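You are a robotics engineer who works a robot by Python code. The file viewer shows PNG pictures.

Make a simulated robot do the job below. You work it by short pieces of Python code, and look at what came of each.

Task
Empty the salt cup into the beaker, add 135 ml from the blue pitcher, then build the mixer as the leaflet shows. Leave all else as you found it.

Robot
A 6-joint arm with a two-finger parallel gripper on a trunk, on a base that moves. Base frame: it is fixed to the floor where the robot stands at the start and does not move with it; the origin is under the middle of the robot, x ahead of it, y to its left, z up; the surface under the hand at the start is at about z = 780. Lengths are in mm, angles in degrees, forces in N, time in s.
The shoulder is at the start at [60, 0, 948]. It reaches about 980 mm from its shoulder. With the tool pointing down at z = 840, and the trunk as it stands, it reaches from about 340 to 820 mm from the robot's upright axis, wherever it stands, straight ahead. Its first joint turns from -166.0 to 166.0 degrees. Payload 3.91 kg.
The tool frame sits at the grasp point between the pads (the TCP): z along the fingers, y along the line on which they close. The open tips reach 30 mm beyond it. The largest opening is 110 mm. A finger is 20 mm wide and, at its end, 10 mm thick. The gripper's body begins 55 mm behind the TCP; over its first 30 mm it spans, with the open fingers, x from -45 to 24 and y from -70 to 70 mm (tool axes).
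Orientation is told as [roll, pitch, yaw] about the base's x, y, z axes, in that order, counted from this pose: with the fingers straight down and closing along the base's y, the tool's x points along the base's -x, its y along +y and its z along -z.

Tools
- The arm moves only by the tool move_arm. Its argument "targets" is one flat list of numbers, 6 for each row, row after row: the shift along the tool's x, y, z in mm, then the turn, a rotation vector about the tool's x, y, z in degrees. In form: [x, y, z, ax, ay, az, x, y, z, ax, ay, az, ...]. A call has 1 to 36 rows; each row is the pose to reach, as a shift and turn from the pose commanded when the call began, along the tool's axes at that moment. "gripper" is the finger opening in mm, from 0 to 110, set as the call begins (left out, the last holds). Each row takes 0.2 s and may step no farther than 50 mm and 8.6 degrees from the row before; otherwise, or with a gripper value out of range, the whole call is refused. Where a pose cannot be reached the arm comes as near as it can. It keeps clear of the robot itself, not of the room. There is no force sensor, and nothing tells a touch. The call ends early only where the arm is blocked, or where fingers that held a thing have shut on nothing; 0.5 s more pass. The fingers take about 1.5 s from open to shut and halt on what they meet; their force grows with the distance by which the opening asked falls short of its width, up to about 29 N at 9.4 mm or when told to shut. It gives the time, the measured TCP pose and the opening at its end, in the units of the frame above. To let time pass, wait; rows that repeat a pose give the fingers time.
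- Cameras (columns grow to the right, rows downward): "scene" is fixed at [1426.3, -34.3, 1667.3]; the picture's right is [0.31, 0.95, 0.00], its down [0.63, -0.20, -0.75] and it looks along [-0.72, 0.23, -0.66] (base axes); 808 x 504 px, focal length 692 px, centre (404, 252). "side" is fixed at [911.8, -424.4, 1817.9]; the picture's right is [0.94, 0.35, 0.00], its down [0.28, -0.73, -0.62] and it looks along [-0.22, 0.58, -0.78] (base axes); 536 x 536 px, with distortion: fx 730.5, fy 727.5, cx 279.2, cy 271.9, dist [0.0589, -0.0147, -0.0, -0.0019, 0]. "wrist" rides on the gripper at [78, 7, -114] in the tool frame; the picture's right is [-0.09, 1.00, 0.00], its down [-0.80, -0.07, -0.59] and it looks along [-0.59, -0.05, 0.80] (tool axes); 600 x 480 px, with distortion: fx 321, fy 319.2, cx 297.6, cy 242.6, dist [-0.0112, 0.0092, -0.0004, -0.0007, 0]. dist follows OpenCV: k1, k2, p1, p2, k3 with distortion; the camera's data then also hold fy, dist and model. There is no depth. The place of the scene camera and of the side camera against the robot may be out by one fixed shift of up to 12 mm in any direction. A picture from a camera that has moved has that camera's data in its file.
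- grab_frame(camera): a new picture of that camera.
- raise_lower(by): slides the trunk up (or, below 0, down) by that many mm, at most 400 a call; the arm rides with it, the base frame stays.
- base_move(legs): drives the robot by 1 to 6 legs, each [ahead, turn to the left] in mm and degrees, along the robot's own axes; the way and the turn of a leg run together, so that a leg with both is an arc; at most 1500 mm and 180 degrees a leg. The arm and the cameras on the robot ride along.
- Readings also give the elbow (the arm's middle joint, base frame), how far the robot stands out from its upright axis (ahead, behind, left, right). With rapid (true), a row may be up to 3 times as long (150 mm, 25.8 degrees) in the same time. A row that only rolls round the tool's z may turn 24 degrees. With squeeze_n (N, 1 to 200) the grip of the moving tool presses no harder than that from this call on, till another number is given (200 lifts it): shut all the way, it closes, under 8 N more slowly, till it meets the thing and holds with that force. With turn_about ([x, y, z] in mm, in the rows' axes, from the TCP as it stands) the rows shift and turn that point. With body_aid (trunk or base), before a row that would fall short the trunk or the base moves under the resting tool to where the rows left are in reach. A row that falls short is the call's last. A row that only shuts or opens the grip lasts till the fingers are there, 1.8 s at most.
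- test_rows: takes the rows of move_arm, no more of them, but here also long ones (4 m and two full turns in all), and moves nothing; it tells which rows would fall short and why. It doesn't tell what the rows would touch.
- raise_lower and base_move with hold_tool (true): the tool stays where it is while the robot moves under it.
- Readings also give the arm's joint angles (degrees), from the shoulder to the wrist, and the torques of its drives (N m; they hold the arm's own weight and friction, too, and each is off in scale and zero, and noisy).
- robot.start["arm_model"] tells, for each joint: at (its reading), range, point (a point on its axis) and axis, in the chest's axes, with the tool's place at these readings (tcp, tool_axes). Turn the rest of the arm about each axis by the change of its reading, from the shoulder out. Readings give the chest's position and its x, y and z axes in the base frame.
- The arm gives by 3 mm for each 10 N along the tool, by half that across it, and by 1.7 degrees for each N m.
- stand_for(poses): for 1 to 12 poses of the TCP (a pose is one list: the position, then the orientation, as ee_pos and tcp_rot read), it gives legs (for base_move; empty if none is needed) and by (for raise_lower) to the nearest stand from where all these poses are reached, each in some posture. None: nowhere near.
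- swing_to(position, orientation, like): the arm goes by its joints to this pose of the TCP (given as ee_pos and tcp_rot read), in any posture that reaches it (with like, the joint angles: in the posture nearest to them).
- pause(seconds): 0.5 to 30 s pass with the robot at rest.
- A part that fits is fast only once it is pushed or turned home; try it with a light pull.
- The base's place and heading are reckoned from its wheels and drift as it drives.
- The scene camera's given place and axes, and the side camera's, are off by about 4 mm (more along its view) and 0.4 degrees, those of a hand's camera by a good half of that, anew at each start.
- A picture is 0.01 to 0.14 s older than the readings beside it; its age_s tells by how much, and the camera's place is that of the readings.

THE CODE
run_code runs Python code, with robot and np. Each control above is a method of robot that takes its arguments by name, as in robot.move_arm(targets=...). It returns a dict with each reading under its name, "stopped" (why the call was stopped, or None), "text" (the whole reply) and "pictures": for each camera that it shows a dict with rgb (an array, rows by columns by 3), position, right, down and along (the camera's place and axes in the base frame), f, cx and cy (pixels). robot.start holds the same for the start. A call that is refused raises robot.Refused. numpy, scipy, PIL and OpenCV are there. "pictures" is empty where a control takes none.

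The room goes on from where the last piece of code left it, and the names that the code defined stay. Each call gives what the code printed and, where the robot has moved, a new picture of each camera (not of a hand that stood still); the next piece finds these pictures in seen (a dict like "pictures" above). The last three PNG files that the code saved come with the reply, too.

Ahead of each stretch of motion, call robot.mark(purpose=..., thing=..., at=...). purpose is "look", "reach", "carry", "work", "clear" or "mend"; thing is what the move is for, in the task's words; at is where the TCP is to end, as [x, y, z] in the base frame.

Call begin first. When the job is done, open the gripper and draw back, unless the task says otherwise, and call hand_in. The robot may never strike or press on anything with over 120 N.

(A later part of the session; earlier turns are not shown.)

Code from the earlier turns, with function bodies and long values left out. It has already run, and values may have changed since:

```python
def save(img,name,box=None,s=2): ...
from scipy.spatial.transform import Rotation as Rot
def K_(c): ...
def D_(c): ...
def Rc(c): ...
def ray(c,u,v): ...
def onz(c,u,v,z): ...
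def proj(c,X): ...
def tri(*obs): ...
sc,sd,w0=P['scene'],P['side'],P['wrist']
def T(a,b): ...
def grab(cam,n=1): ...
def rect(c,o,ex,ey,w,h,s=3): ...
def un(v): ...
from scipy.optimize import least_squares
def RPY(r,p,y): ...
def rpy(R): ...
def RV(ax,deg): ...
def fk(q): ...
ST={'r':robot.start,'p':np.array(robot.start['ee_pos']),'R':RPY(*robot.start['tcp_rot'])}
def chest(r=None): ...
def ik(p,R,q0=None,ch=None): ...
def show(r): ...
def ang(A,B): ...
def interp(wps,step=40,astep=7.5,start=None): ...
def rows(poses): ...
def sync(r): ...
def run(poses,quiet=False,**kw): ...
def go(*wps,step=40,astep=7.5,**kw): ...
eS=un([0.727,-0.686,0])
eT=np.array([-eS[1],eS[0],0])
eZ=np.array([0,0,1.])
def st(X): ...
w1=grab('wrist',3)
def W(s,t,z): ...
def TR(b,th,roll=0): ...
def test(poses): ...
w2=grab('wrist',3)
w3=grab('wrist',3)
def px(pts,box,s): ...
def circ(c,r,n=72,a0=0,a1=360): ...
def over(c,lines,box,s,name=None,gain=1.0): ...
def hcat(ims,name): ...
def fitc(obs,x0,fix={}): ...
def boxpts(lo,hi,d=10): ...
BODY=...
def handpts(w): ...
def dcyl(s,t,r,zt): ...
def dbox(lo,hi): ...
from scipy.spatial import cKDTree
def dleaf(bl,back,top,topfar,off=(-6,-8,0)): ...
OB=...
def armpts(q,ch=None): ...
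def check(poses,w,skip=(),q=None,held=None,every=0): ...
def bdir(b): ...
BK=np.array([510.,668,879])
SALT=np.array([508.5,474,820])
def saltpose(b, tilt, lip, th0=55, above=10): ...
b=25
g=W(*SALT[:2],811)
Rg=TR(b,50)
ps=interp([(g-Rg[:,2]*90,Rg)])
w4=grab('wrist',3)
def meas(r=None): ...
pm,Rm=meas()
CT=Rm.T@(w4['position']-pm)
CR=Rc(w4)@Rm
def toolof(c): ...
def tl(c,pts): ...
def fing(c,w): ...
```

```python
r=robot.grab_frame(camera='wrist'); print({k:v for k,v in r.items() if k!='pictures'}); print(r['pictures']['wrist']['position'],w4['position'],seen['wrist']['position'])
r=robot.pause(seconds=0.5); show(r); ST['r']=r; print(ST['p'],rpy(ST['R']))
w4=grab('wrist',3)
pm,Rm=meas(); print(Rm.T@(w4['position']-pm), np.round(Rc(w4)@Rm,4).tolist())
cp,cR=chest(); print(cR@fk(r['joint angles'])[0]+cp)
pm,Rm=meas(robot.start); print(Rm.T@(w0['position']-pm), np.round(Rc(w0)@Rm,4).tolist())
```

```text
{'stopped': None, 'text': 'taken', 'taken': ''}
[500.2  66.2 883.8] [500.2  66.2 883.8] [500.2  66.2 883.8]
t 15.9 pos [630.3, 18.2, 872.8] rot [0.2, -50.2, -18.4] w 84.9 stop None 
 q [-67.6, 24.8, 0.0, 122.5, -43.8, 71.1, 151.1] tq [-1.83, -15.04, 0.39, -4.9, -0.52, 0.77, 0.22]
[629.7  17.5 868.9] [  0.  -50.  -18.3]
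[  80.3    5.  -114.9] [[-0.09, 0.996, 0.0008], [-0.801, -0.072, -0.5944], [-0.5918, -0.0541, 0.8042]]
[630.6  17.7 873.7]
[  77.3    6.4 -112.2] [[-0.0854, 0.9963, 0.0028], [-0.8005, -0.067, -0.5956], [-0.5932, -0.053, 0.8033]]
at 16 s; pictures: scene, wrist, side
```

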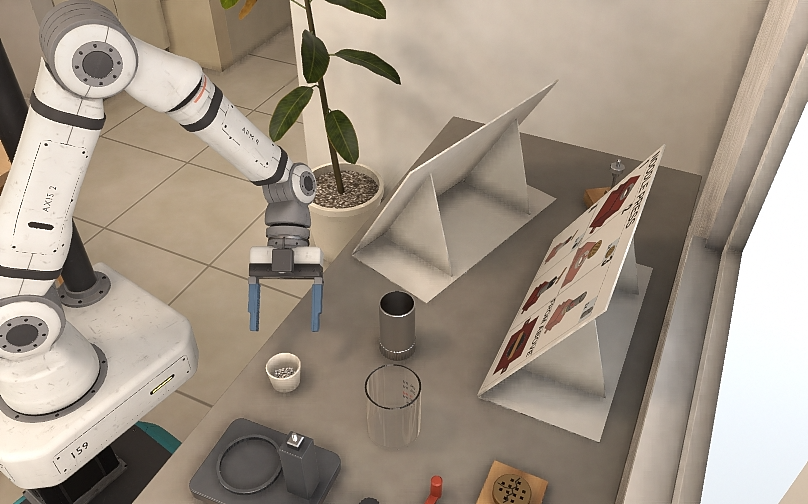

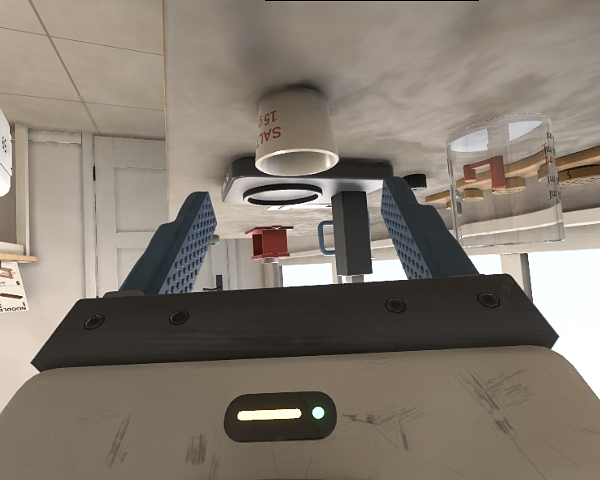

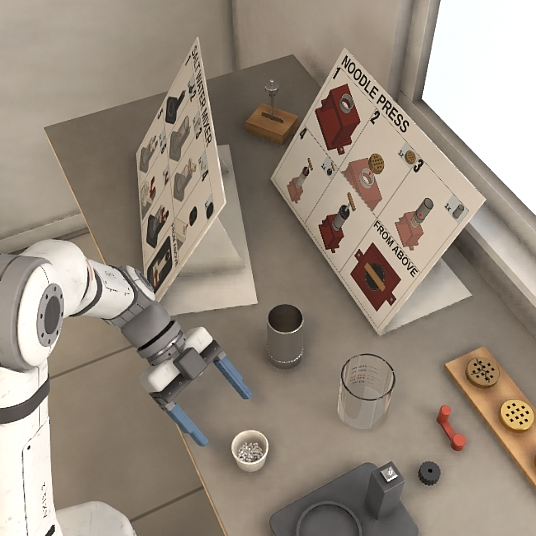

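```python
CR0=np.array([[-0.0875,0.9962,0.001],[-0.8007,-0.0698,-0.5951],[-0.5927,-0.0528,0.8037]]); u_,s_,v_=np.linalg.svd(CR0); CR0=u_@v_
def tcam(CT,CR):
    c=dict(w4); c['position']=np.array(CT); c['right'],c['down'],c['along']=CR; return c
obsF=[(84.9,-1,10,px((242,160),(160,160),5)),(84.9,-1,-10,px((286,318),(160,160),5)),(84.9,1,10,px((1117,95),(160,160),5)),(84.9,1,-10,px((1106,265),(160,160),5)),
(110.1,-1,10,px((219,167),(140,160),5)),(110.1,-1,-10,px((271,325),(140,160),5)),(110.1,1,10,px((1348,83),(140,160),5)),(110.1,1,-10,px((1326,254),(140,160),5))]
obsL=[(84.9,-1,-10,px((163,660),(160,160),5)),(84.9,1,-10,px((1240,594),(160,160),5)),(110.1,-1,-10,px((110,668),(140,160),5)),(110.1,1,-10,px((1499,584),(140,160),5))]
def fcal(x):
    c=tcam(x[:3],CR0@Rot.from_rotvec(x[3:6],degrees=True).as_matrix()); e=[]
    for w,s,xx,p in obsF: e+=list((proj(c,[xx*x[7],s*(w/2+x[6]),30])-p)/.5)
    for w,s,xx,p in obsL:
        a,b_=proj(c,[[xx*x[7],s*(w/2+x[6]),30],[xx*x[7],s*(w/2+x[6]),-30]]); d=un(b_-a); e.append((d[0]*(p-a)[1]-d[1]*(p-a)[0])/.5)
    return np.r_[e,(x[:3]-[78,7,-114])/1.5,x[3:6]/.2,x[6],(x[7]-1)/.05]
s=least_squares(fcal,[78,7,-114,0,0,0,0,1]); print(np.round(s.x,2).tolist(),s.fun)
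CT=s.x[:3]; CR=CR0@Rot.from_rotvec(s.x[3:6],degrees=True).as_matrix()
CTn=np.array([78.,7,-114])
def fixcam(c,r=None):
    "re-pose a wrist picture with the calibrated mount, averaging the picture's pose with the reading"
    R=Rc(c).T@CR0; u,s,v=np.linalg.svd(R); R=u@v; p=c['position']-R@CTn
    if r is not None:
        pm,Rm=meas(r); print(' cam-derived',st(p),rpy(R),'reading',st(pm),rpy(Rm),'cmd',st(ST['p']),rpy(ST['R']))
        p=(p+pm)/2; R=R@Rot.from_rotvec(Rot.from_matrix(R.T@Rm).as_rotvec()/2).as_matrix()
    d=dict(c); d['position']=p+R@CT; d['right'],d['down'],d['along']=CR@R.T; d['raw']=c; return d
def wr(n=3): return fixcam(grab('wrist',n),ST['r'])
W4=fixcam(w4,ST['r']); W3=fixcam(w3); W2=fixcam(w2); W1=fixcam(w1)
for c in (W1,W2,W3): p,R=toolof(c); print(p,rpy(R))
over(W4,[circ(W(*SALT),27.5),circ(W(*SALT[:2],780),22)]+fing(W4,85),(160,60,440,300),5,'a.png');
```

```text
[79.9, 7.35, -113.59, 0.05, -0.05, 0.28, 0.68, 0.96] [ 0.3 -0.4  0.6  0.6  0.4 -0.7 -0.7 -1.1  0.   0.5  0.2  1.   0.5  0.2  0.2 -0.1 -0.8 -0.9  0.   0.4  1.3  0.2  0.3  0.3 -0.3  1.4  0.7 -0.8]
 cam-derived [444.8 443.  871.5] [  0.4 -50.2 -18.6] reading [445.9 445.8 872.8] [  0.2 -50.2 -18.4] cmd [446.  444.9 868.9] [  0.  -50.  -18.3]
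[ 499.3  -61.1 1152.8] [  0.3 -27.9 -28. ]
[ 971.5 -151.1 1152.8] [ -0.2 -28.1   7.8]
[ 798.5  -35.4 1056. ] [ 0.1 -8.  -8.4]
at 16 s; pictures: a.png
```

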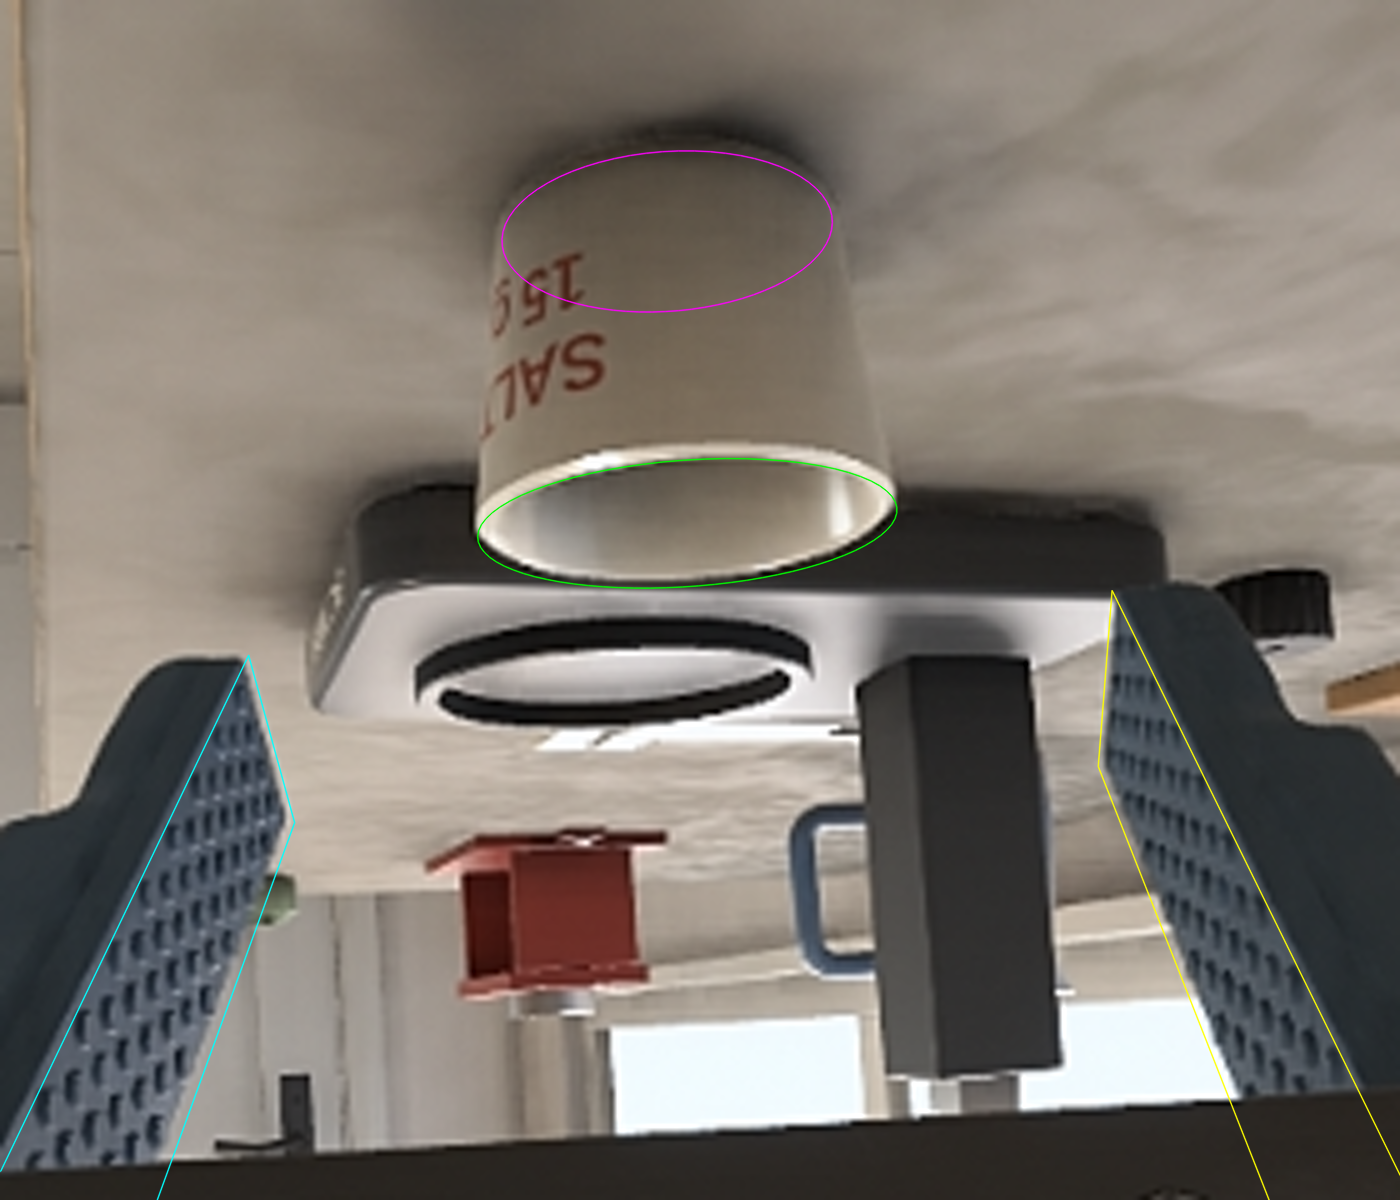

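```python
g=W(*SALT[:2],809.5); SG=g.copy()
r=go((g-Rg[:,2]*20,Rg,35),(g,Rg,10))
r=run([(g,Rg)],gripper=0,squeeze_n=15)
W5=wr()
over(W5,[circ(W(*SALT),27.5)],(160,60,440,310),4,'a.png');
```

```text
t 17.3 pos [696.5, -4.3, 807.8] rot [0.2, -50.2, -18.4] w 84.9 stop None 
 q [-59.1, 30.6, 0.0, 128.8, -54.4, 60.4, 158.3] tq [-0.95, -15.28, 0.19, -3.05, -0.47, 0.81, 0.29]
t 19.2 pos [696.9, -4.0, 808.0] rot [0.1, -50.2, -18.4] w 52.5 stop None 
 q [-59.1, 30.6, 0.0, 128.8, -54.4, 60.4, 158.2] tq [-0.87, -15.68, 0.52, -3.87, -0.56, 1.09, 0.38]
 cam-derived [509.9 473.4 806.8] [  0.1 -50.1 -18.4] reading [509.6 475.4 808. ] [  0.1 -50.2 -18.4] cmd [508.5 474.  809.5] [ -0.  -50.  -18.3]
at 19 s; pictures: scene, wrist, side, a.png
```

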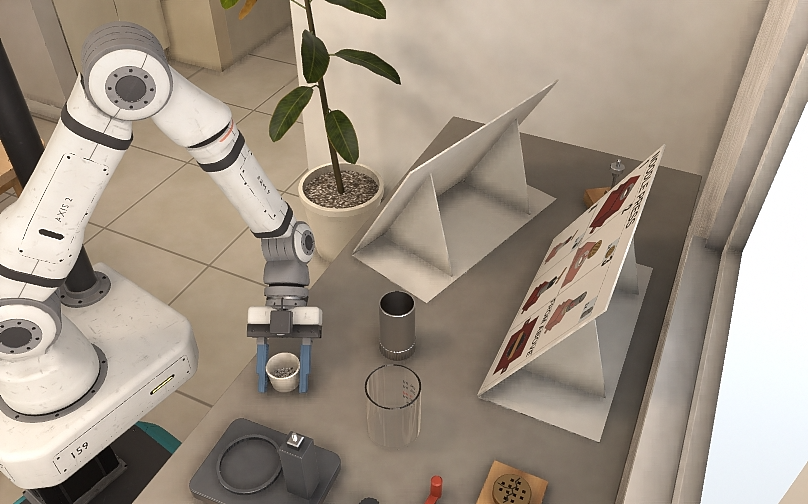

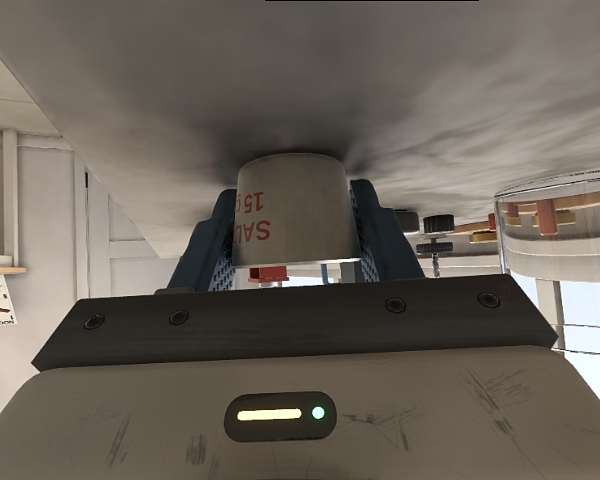

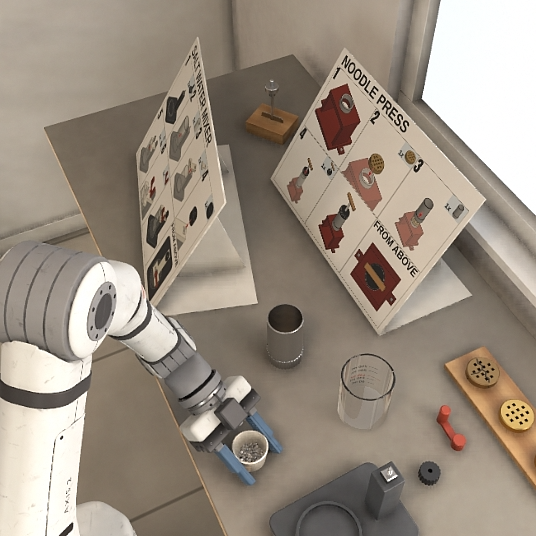

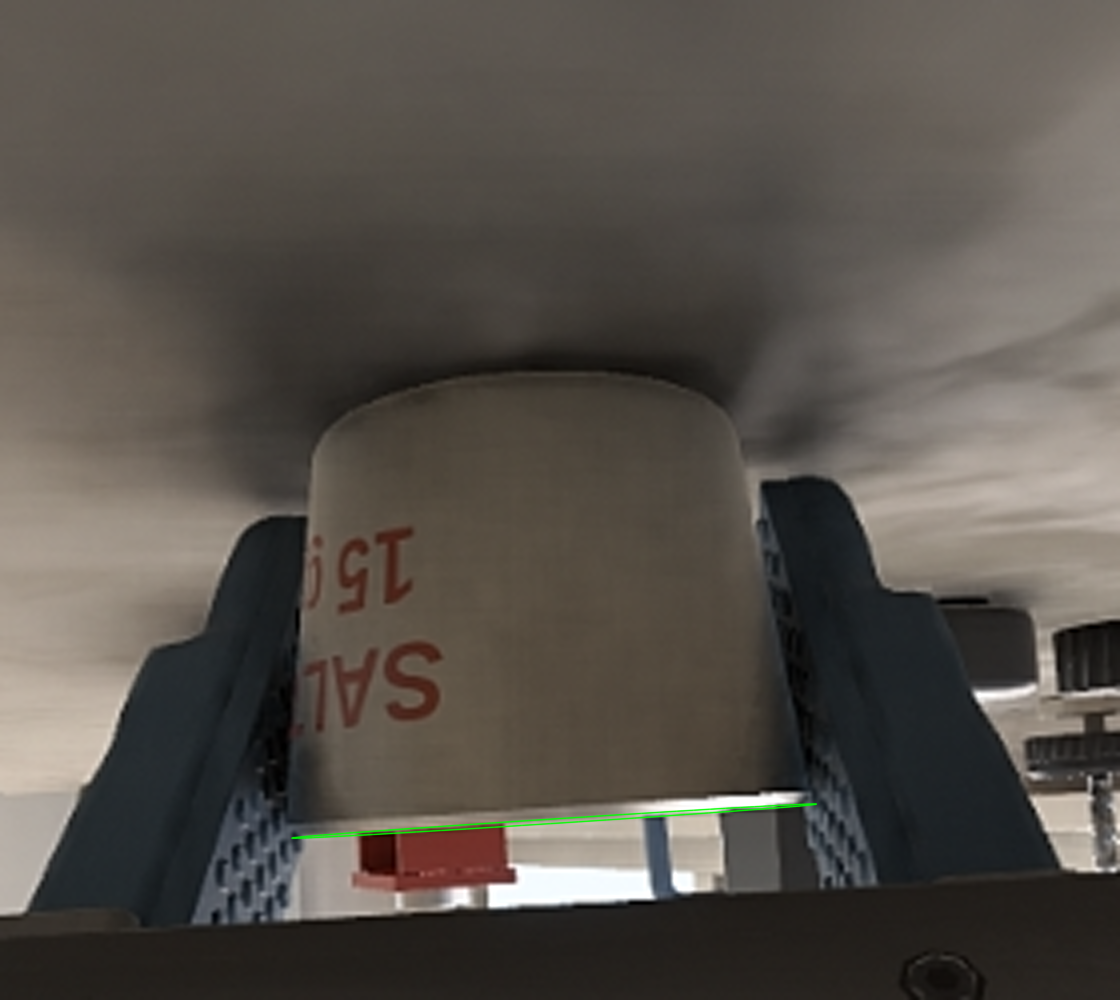

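```python
b=25; BK=np.array([510.,668,880])
def sp(t,o,h): return saltpose(b,t,W(*BK)+bdir(b)*o+eZ*h,50,12)
cupT=np.vstack([(circ(g+eZ*12,27.5,24)-g)@Rg,(circ(g-eZ*28,22,24)-g)@Rg])
wp=[(g+eZ*15,Rg,10),(g+eZ*70+eT*20,Rg,30),(g+eZ*118+eT*90-eS*10,TR(b,42),35),(*sp(30,-12,42),30)]
ps=interp(wp); 
ps2=interp([(*sp(60,-14,27),20,7),(*sp(90,-12,14),10,5),(*sp(115,-10,12),10,4),(*sp(135,-8,12),10,5)],start=ps[-1])
check(ps+ps2,53,held=cupT)
robot.mark(purpose='carry',thing='salt cup',at=list(ps[-1][0]))
r=run(ps)
W6=wr(); over(W6,[circ(W(*BK),39),tl(W6,cupT[:24]),tl(W6,cupT[24:])],(100,0,500,310),3,'a.png');
```

```text
n 33 ikerr 0.0 qmin [-59.3  20.6   0.   85.6 -53.6  58.3  39.7] qmax [ -8.2  50.2   0.  128.7  65.9 105.2 157.1] maxstep [2.7 3.2 0.  4.7 7.1 3.5 6.4]
{('table', 'body'): (24.8, 0), ('table', 'fing'): (10.1, 0), ('table', 'held'): (9.0, 0), ('beaker', 'fing'): (12.5, 19), ('beaker', 'held'): (10.5, 12), ('beaker', 'body'): (20.3, 32), ('post', 'body'): (28.8, 32)}
t 22.5 pos [790.5, 146.9, 924.4] rot [-0.1, -19.9, -18.5] w 52.5 stop None 
 q [-39.0, 26.7, 0.0, 96.3, -23.0, 60.2, 105.2] tq [-1.76, -18.33, 0.49, -7.2, -0.58, 0.09, 0.28]
 cam-derived [473.2 649.3 924.7] [  0.  -19.9 -18.4] reading [474.1 649.4 924.4] [ -0.1 -19.9 -18.5] cmd [472.5 650.5 925.1] [  0.  -20.  -18.3]
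at 23 s; pictures: scene, wrist, side, a.png
```

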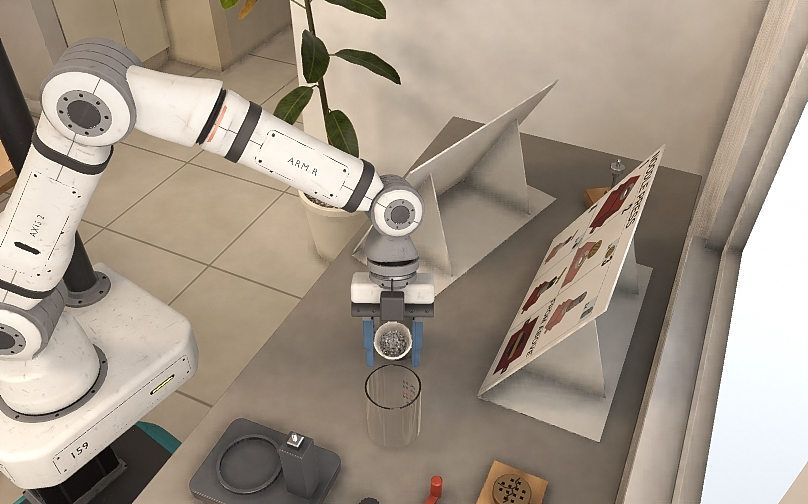

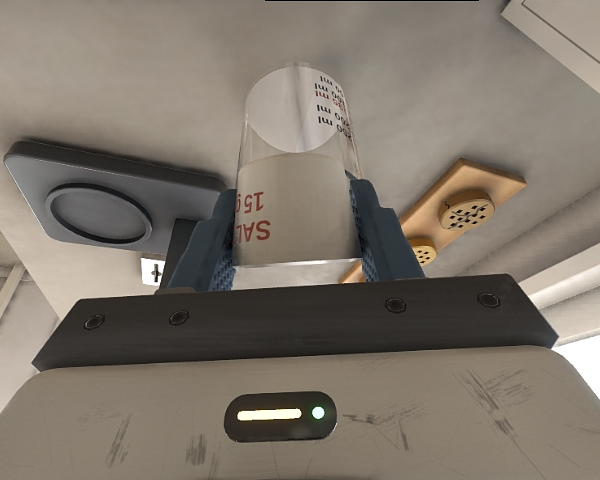

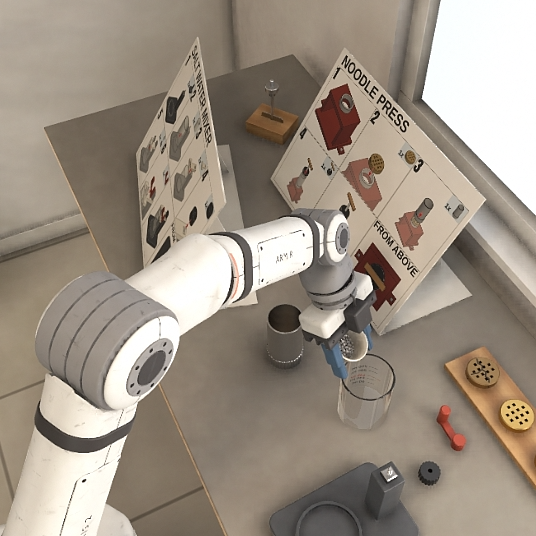

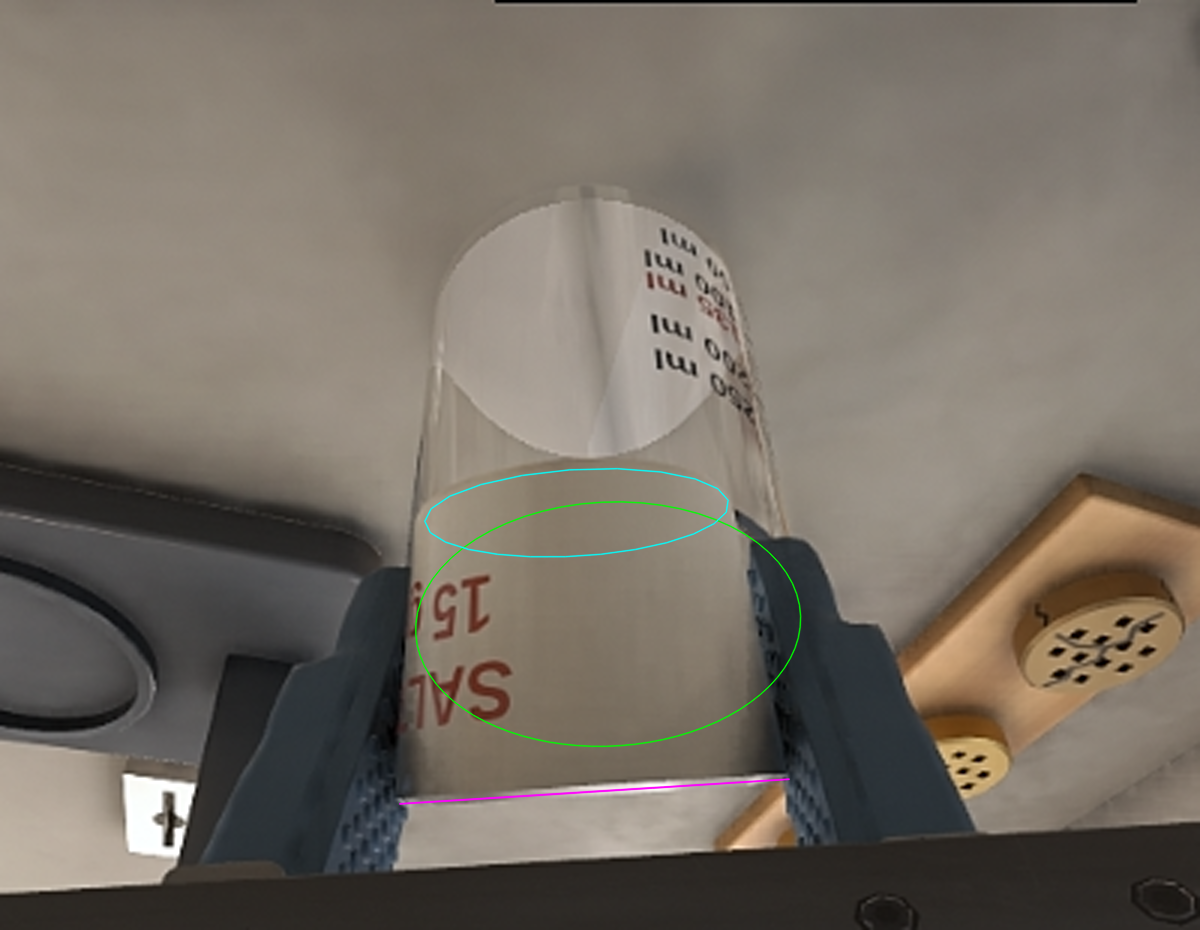

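```python
sc_empty=grab('scene',4); sd_empty=grab('side',4)
robot.mark(purpose='work',thing='salt cup',at=list(ps2[-1][0]))
r=run(ps2)
W7=wr(); c1=grab('scene',2); c2=grab('side',2)
hcat([over(c1,[],(320,310,470,480),5),over(c2,[],(290,290,440,460),5)],'a.png')
```

```text
t 27.4 pos [832.6, 132.6, 920.5] rot [-2.4, 85.3, -20.7] w 52.6 stop None 
 q [-8.0, 50.0, 0.0, 85.7, 65.9, 105.6, 40.0] tq [-1.35, -23.01, -0.05, -5.17, 0.5, 1.0, 0.23]
 cam-derived [512.9 667.5 919.2] [ -2.7  85.3 -21.1] reading [514.6 667.9 920.5] [ -2.4  85.3 -20.7] cmd [512.4 669.1 919.6] [ -0.   85.  -18.3]
at 27 s; pictures: scene, wrist, side, a.png
```

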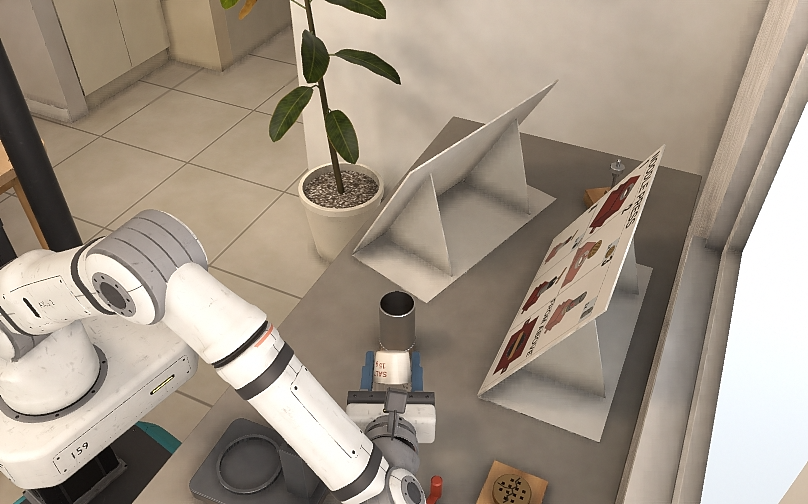

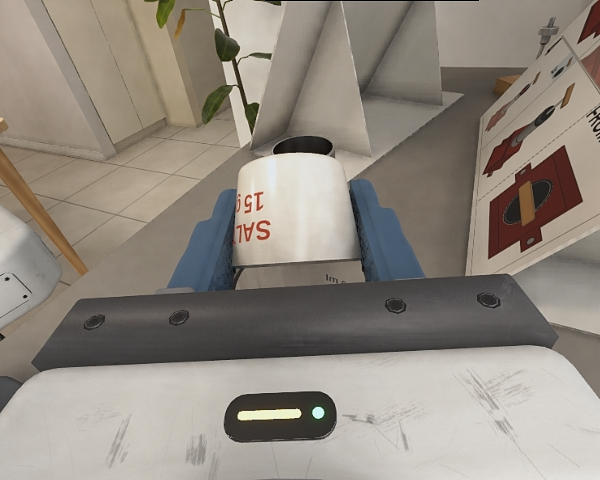

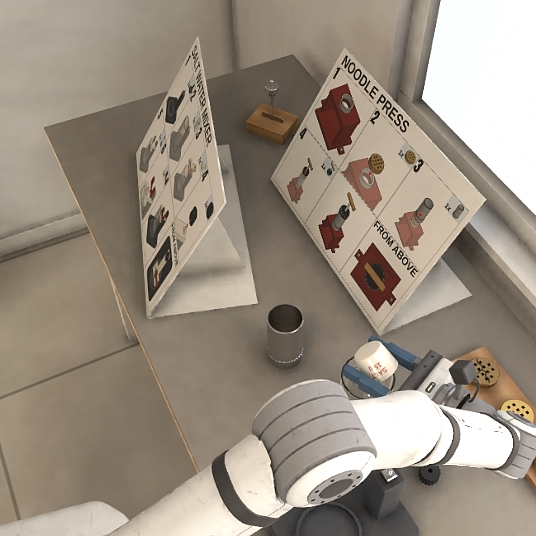

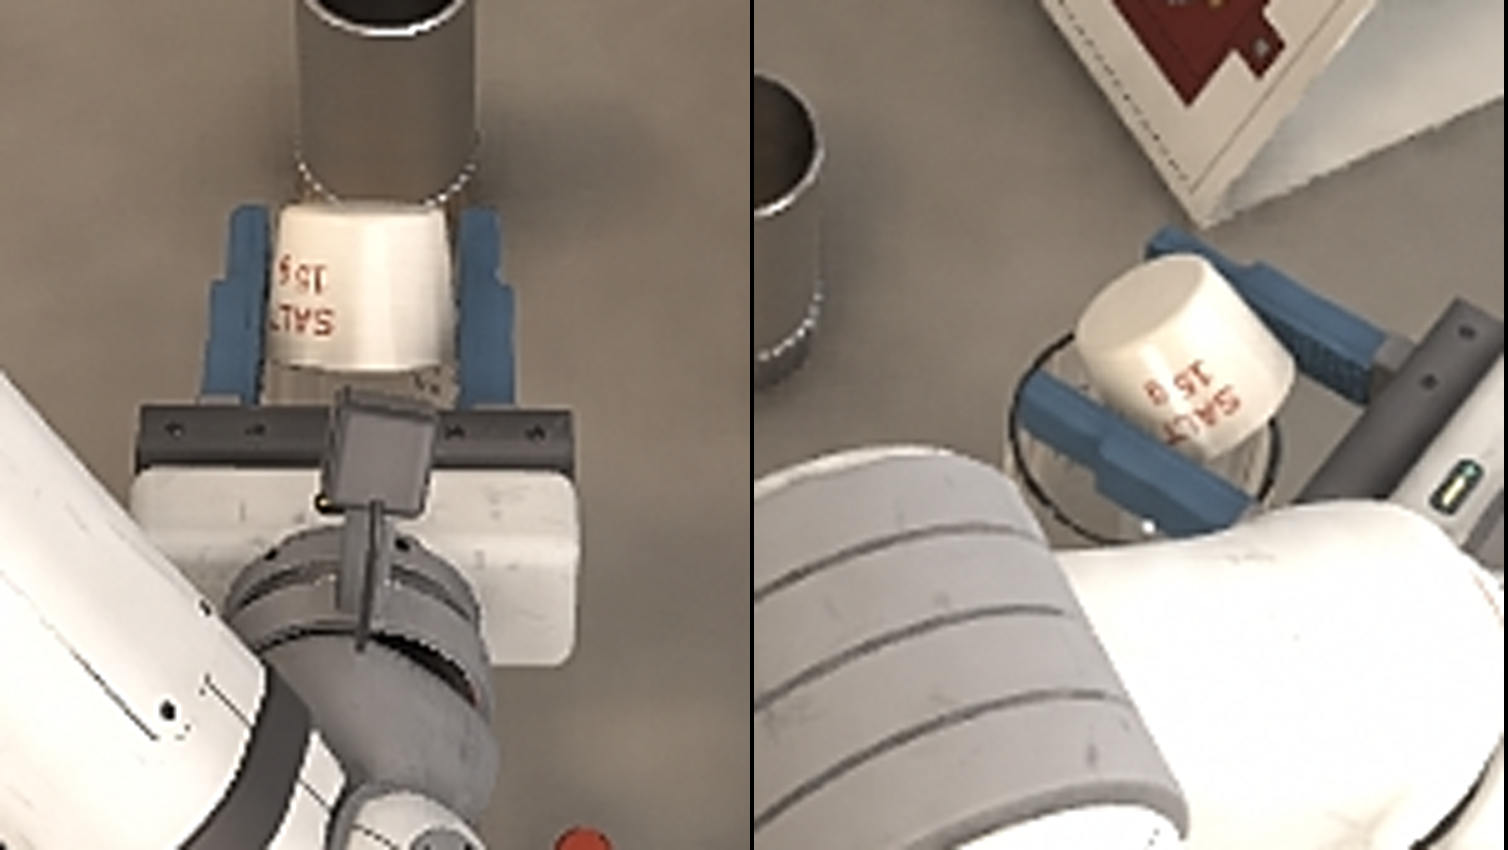

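```python
robot.mark(purpose='carry',thing='salt cup',at=list(SG))
r=go((*sp(90,-12,18),30,8),(*sp(60,-14,30),30,8),(*sp(36,-12,44),30,8))
W8=wr(); c1=grab('scene',3); c2=grab('side',3)
hcat([over(c1,[],(320,300,470,470),5),over(c2,[],(290,290,440,460),5)],'a.png')
```

```text
t 30.5 pos [789.8, 149.9, 929.5] rot [0.0, -14.1, -18.5] w 52.6 stop None 
 q [-37.1, 26.1, 0.0, 95.6, -16.4, 59.8, 99.6] tq [-2.14, -17.79, 0.62, -7.77, -0.37, 0.12, 0.2]
 cam-derived [470.9 650.2 929.9] [  0.1 -14.1 -18.6] reading [471.6 651.1 929.5] [  0.  -14.1 -18.5] cmd [472.9 650.7 930.2] [  0.  -14.  -18.3]
at 31 s; pictures: scene, wrist, side, a.png
```

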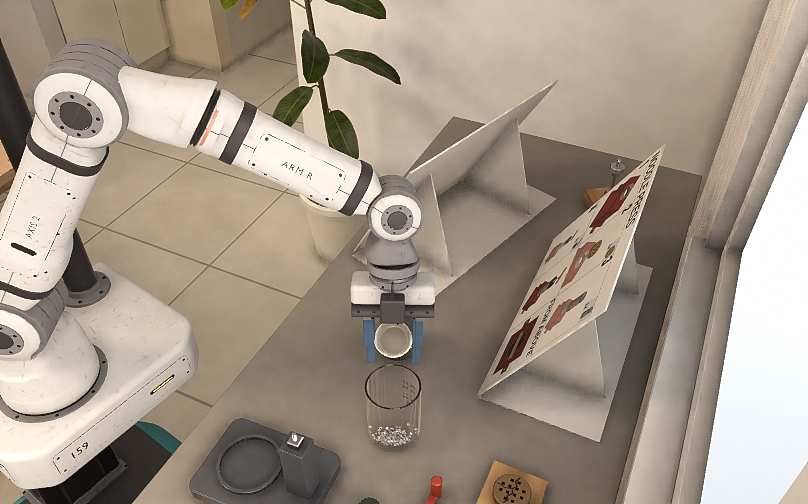

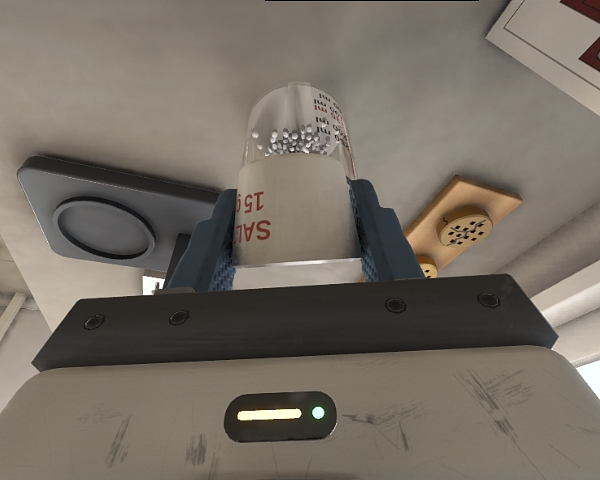

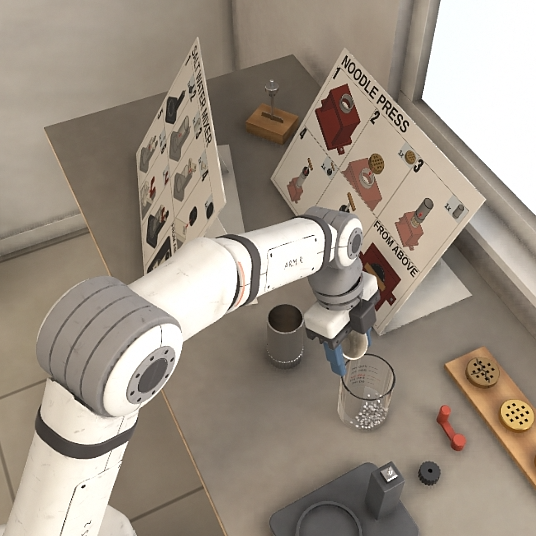

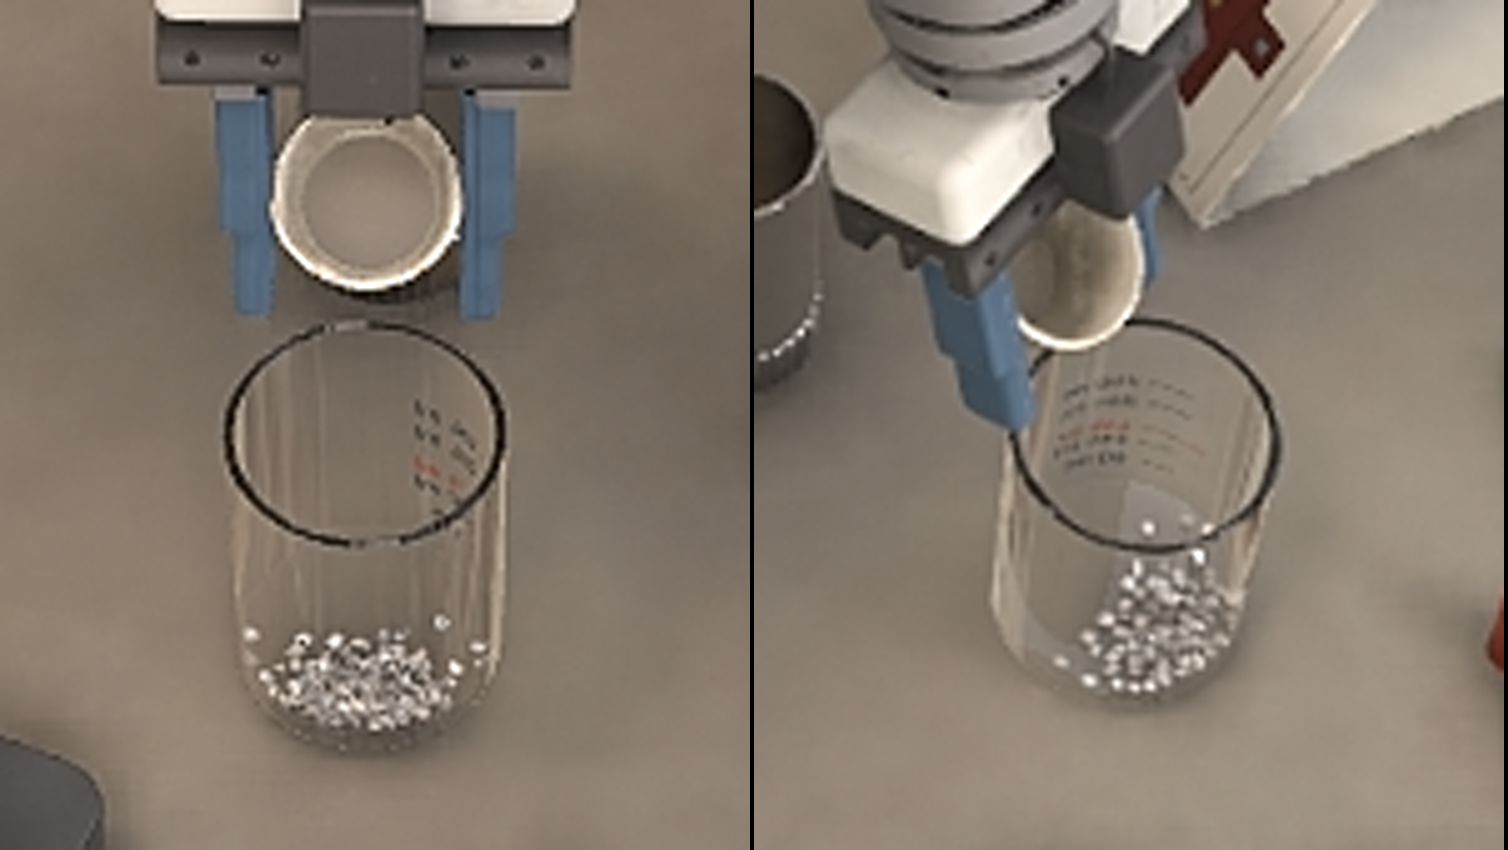

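```python
g=SG
r=go((g+eZ*118+eT*90-eS*10,TR(b,40),40,8),(g+eZ*70+eT*20,Rg,40),(g+eZ*14,Rg,25),(g+eZ*.5,Rg,5))
robot.mark(purpose='clear',thing='salt cup',at=list(g+eZ*90))
r=run([(ST['p'],Rg)],gripper=80)
r=go((g-Rg[:,2]*25+eZ*20,Rg,25),(g-Rg[:,2]*20+eZ*100,TR(32,42),35))
W9=wr()
save(W2,'a.png',(285,50,375,155),11)
hcat([over(W4,[],(305,200,385,270),9),over(W9,[],(200,150,350,280),6)],'b.png')
```

```text
t 33.5 pos [695.0, -5.6, 809.1] rot [0.1, -50.0, -18.4] w 52.6 stop None 
 q [-59.2, 30.3, 0.0, 129.0, -54.1, 60.3, 158.1] tq [-1.07, -15.15, 0.49, -3.65, -0.46, 0.98, 0.26]
t 34.3 pos [694.7, -5.4, 809.3] rot [0.1, -50.0, -18.4] w 79.6 stop None 
 q [-59.3, 30.3, 0.0, 128.9, -54.1, 60.3, 158.0] tq [-1.55, -14.92, 0.64, -3.32, -0.39, 0.83, 0.23]
t 35.8 pos [680.9, 0.5, 923.5] rot [0.0, -41.9, -11.3] w 79.6 stop None 
 q [-59.3, 11.0, 0.0, 128.4, -45.8, 63.6, 135.8] tq [-1.32, -11.35, 0.37, -5.6, -0.74, 0.58, 0.25]
 cam-derived [496.2 467.3 924.1] [  0.1 -41.9 -11.3] reading [494.9 467.7 923.5] [  0.  -41.9 -11.3] cmd [494.6 467.5 922.4] [  0.  -42.  -11.3]
at 36 s; pictures: scene, wrist, side, a.png, b.png
```

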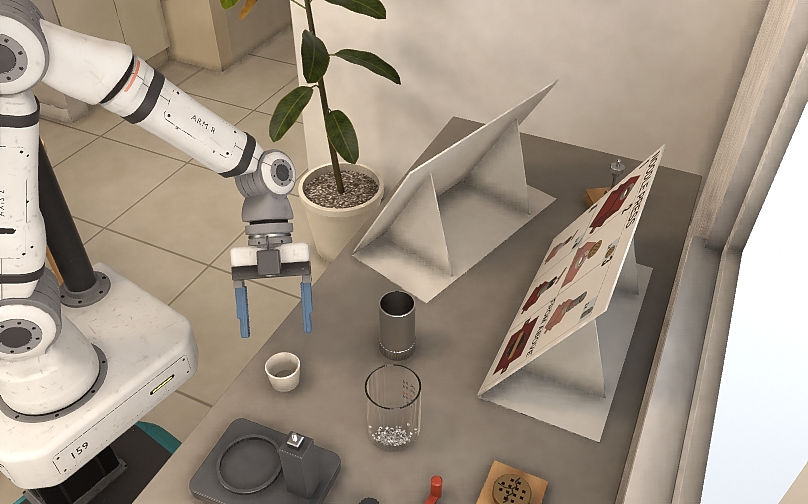

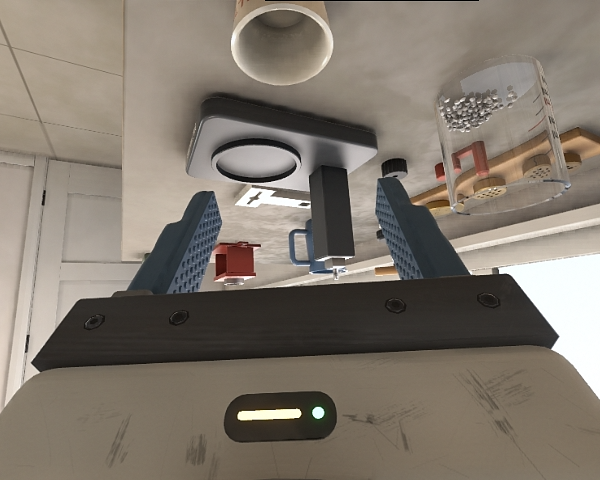

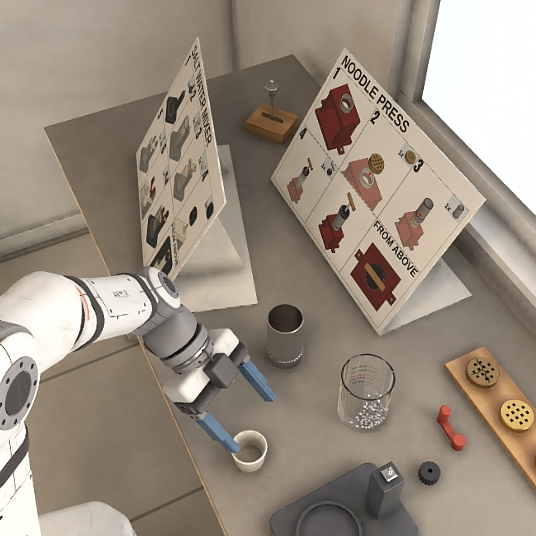

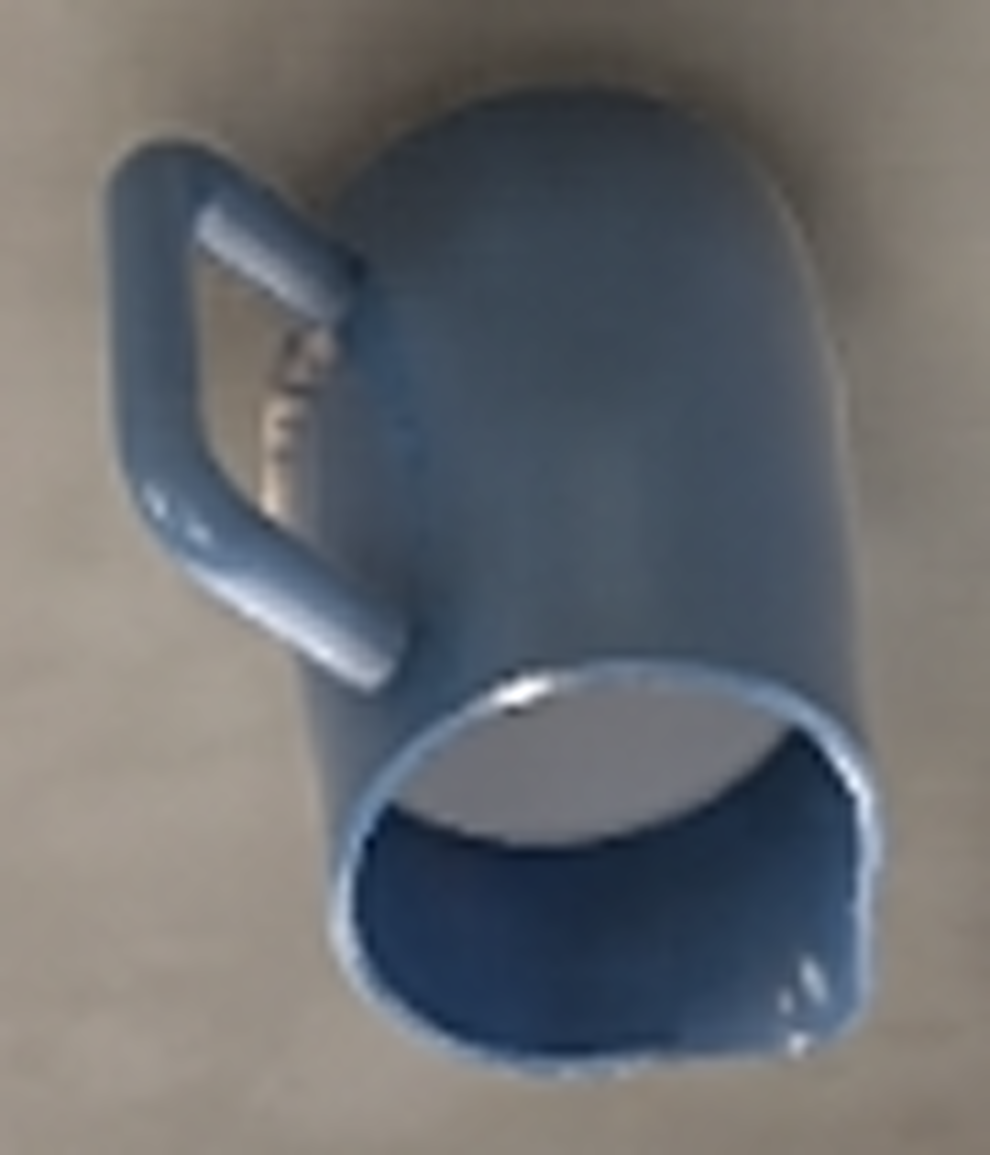

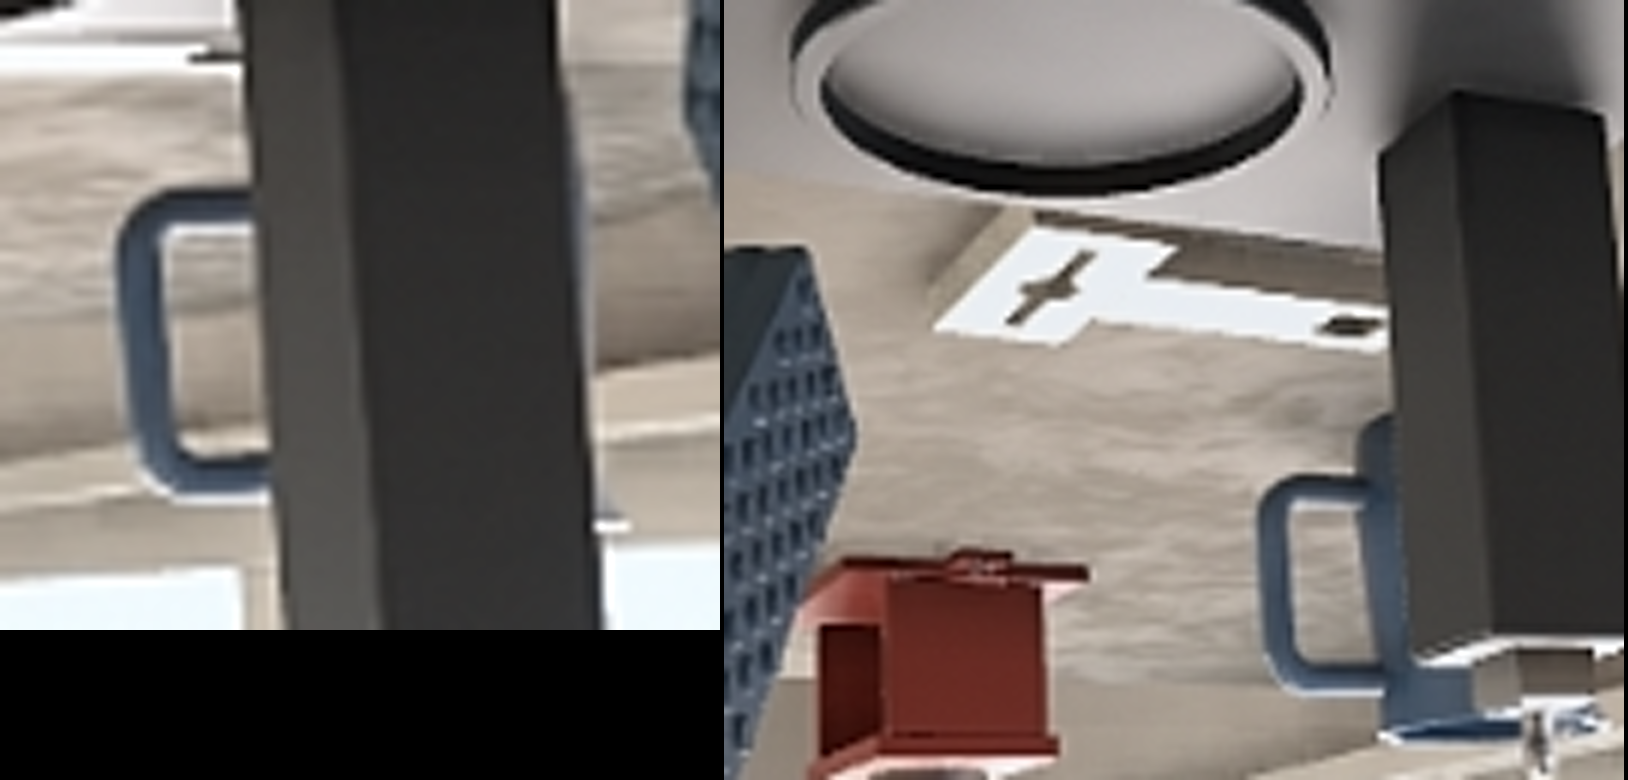

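```python
def tri2(*o):
    X,e=tri(*[(c,*p) for c,p in o]); return st(X),e
B2=lambda p:px(p,(285,50),11); B4=lambda p:px(p,(305,200),9); B9=lambda p:px(np.array(p)-[724,0],(200,150),6)
print('spout',tri2((W2,B2((838,1045))),(W4,B4((628,526)))))
print('h top',tri2((W2,B2((172,495))),(W4,B4((163,465))),(W9,B9((1288,668)))))
print('h bot',tri2((W2,B2((158,185))),(W4,B4((148,218))),(W9,B9((1278,497)))))
rim=B2([(620,670),(520,692),(400,775),(342,915),(420,1030),(540,1070),(800,715),(866,820)])
for z in (905,910,915,920): print(fitc([(W2,rim)],[930,760,910,30],{2:z}))
bot=B2([(560,88),(430,125),(690,120),(350,190),(755,175)])
print(fitc([(W2,bot)],[930,760,780,30],{2:783}))
print('T',[tri2((W3,px(a,(100,0),3)),(W9,B9(c))) for a,c in [((403,650),(934,329)),((468,679),(1060,345)),((467,540),(1030,228)),((535,572),(1180,246))]])
```

```text
spout (array([897.6, 803.9, 885.2]), [2.0, 2.0])
h top (array([913. , 689.7, 864.2]), [1.5, 1.1, 0.5])
h bot (array([913.7, 690.6, 807.1]), [1.0, 1.1, 0.3])
(array([892.4, 738.2, 905. ,  31.3]), 0.38)
(array([889.7, 733.8, 910. ,  30.8]), 0.37)
(array([887. , 729.4, 915. ,  30.3]), 0.37)
(array([884.3, 725. , 920. ,  29.7]), 0.36)
(array([901.5, 754.6, 783. ,  34. ]), 0.11)
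T [(array([829.1, 549. , 792.8]), [0.6, 0.6]), (array([831. , 584.3, 792.6]), [1.0, 1.0]), (array([756.2, 548.5, 792.7]), [1.3, 1.3]), (array([756.4, 583.9, 792.1]), [0.2, 0.2])]
at 36 s; pictures: none, as the robot has not moved
```

```python
OB['pitcher']=dcyl(902,755,41,887); OB['salt']=dcyl(508,474,28,821); OB['T']=dbox([755,547,780],[832,690,794])
X=onz(W2,405,122,795); print(st(X)); OB['plunger']=dcyl(*st(X)[:2],48,895)
ps=interp([(W(580,530,1000),TR(25,42),45),(W(690,650,1010),TR(15,42),45),(W(795,735,985),TR(8,42),35)]); check(ps,96)
robot.mark(purpose='reach',thing='blue pitcher',at=list(W(886,753,843)))
r=run(ps,gripper=94)
W10=wr(); save(W10,'a.png',(200,0,400,220),5)
```

```text
[859.5 901.  795. ]
n 11 ikerr 0.0 qmin [-54.1   5.2   0.   88.1 -47.4  64.7 104.7] qmax [-11.7  29.8   0.  126.9 -45.8  67.8 131.3] maxstep [5.6 3.6 0.  5.3 0.8 1.4 5.2]
{}
t 38.4 pos [1079.3, -17.0, 984.1] rot [0.0, -42.1, -35.3] w 94.6 stop None 
 q [-11.7, 29.2, 0.0, 89.1, -47.3, 64.7, 104.8] tq [-1.71, -18.65, 0.66, -7.38, -0.86, 0.12, 0.31]
 cam-derived [794.7 729.7 983. ] [ -0.  -42.  -35.2] reading [796.7 728.4 984.1] [  0.  -42.1 -35.3] cmd [795. 735. 985.] [  0.  -42.  -35.3]
at 38 s; pictures: scene, wrist, side, a.png
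```

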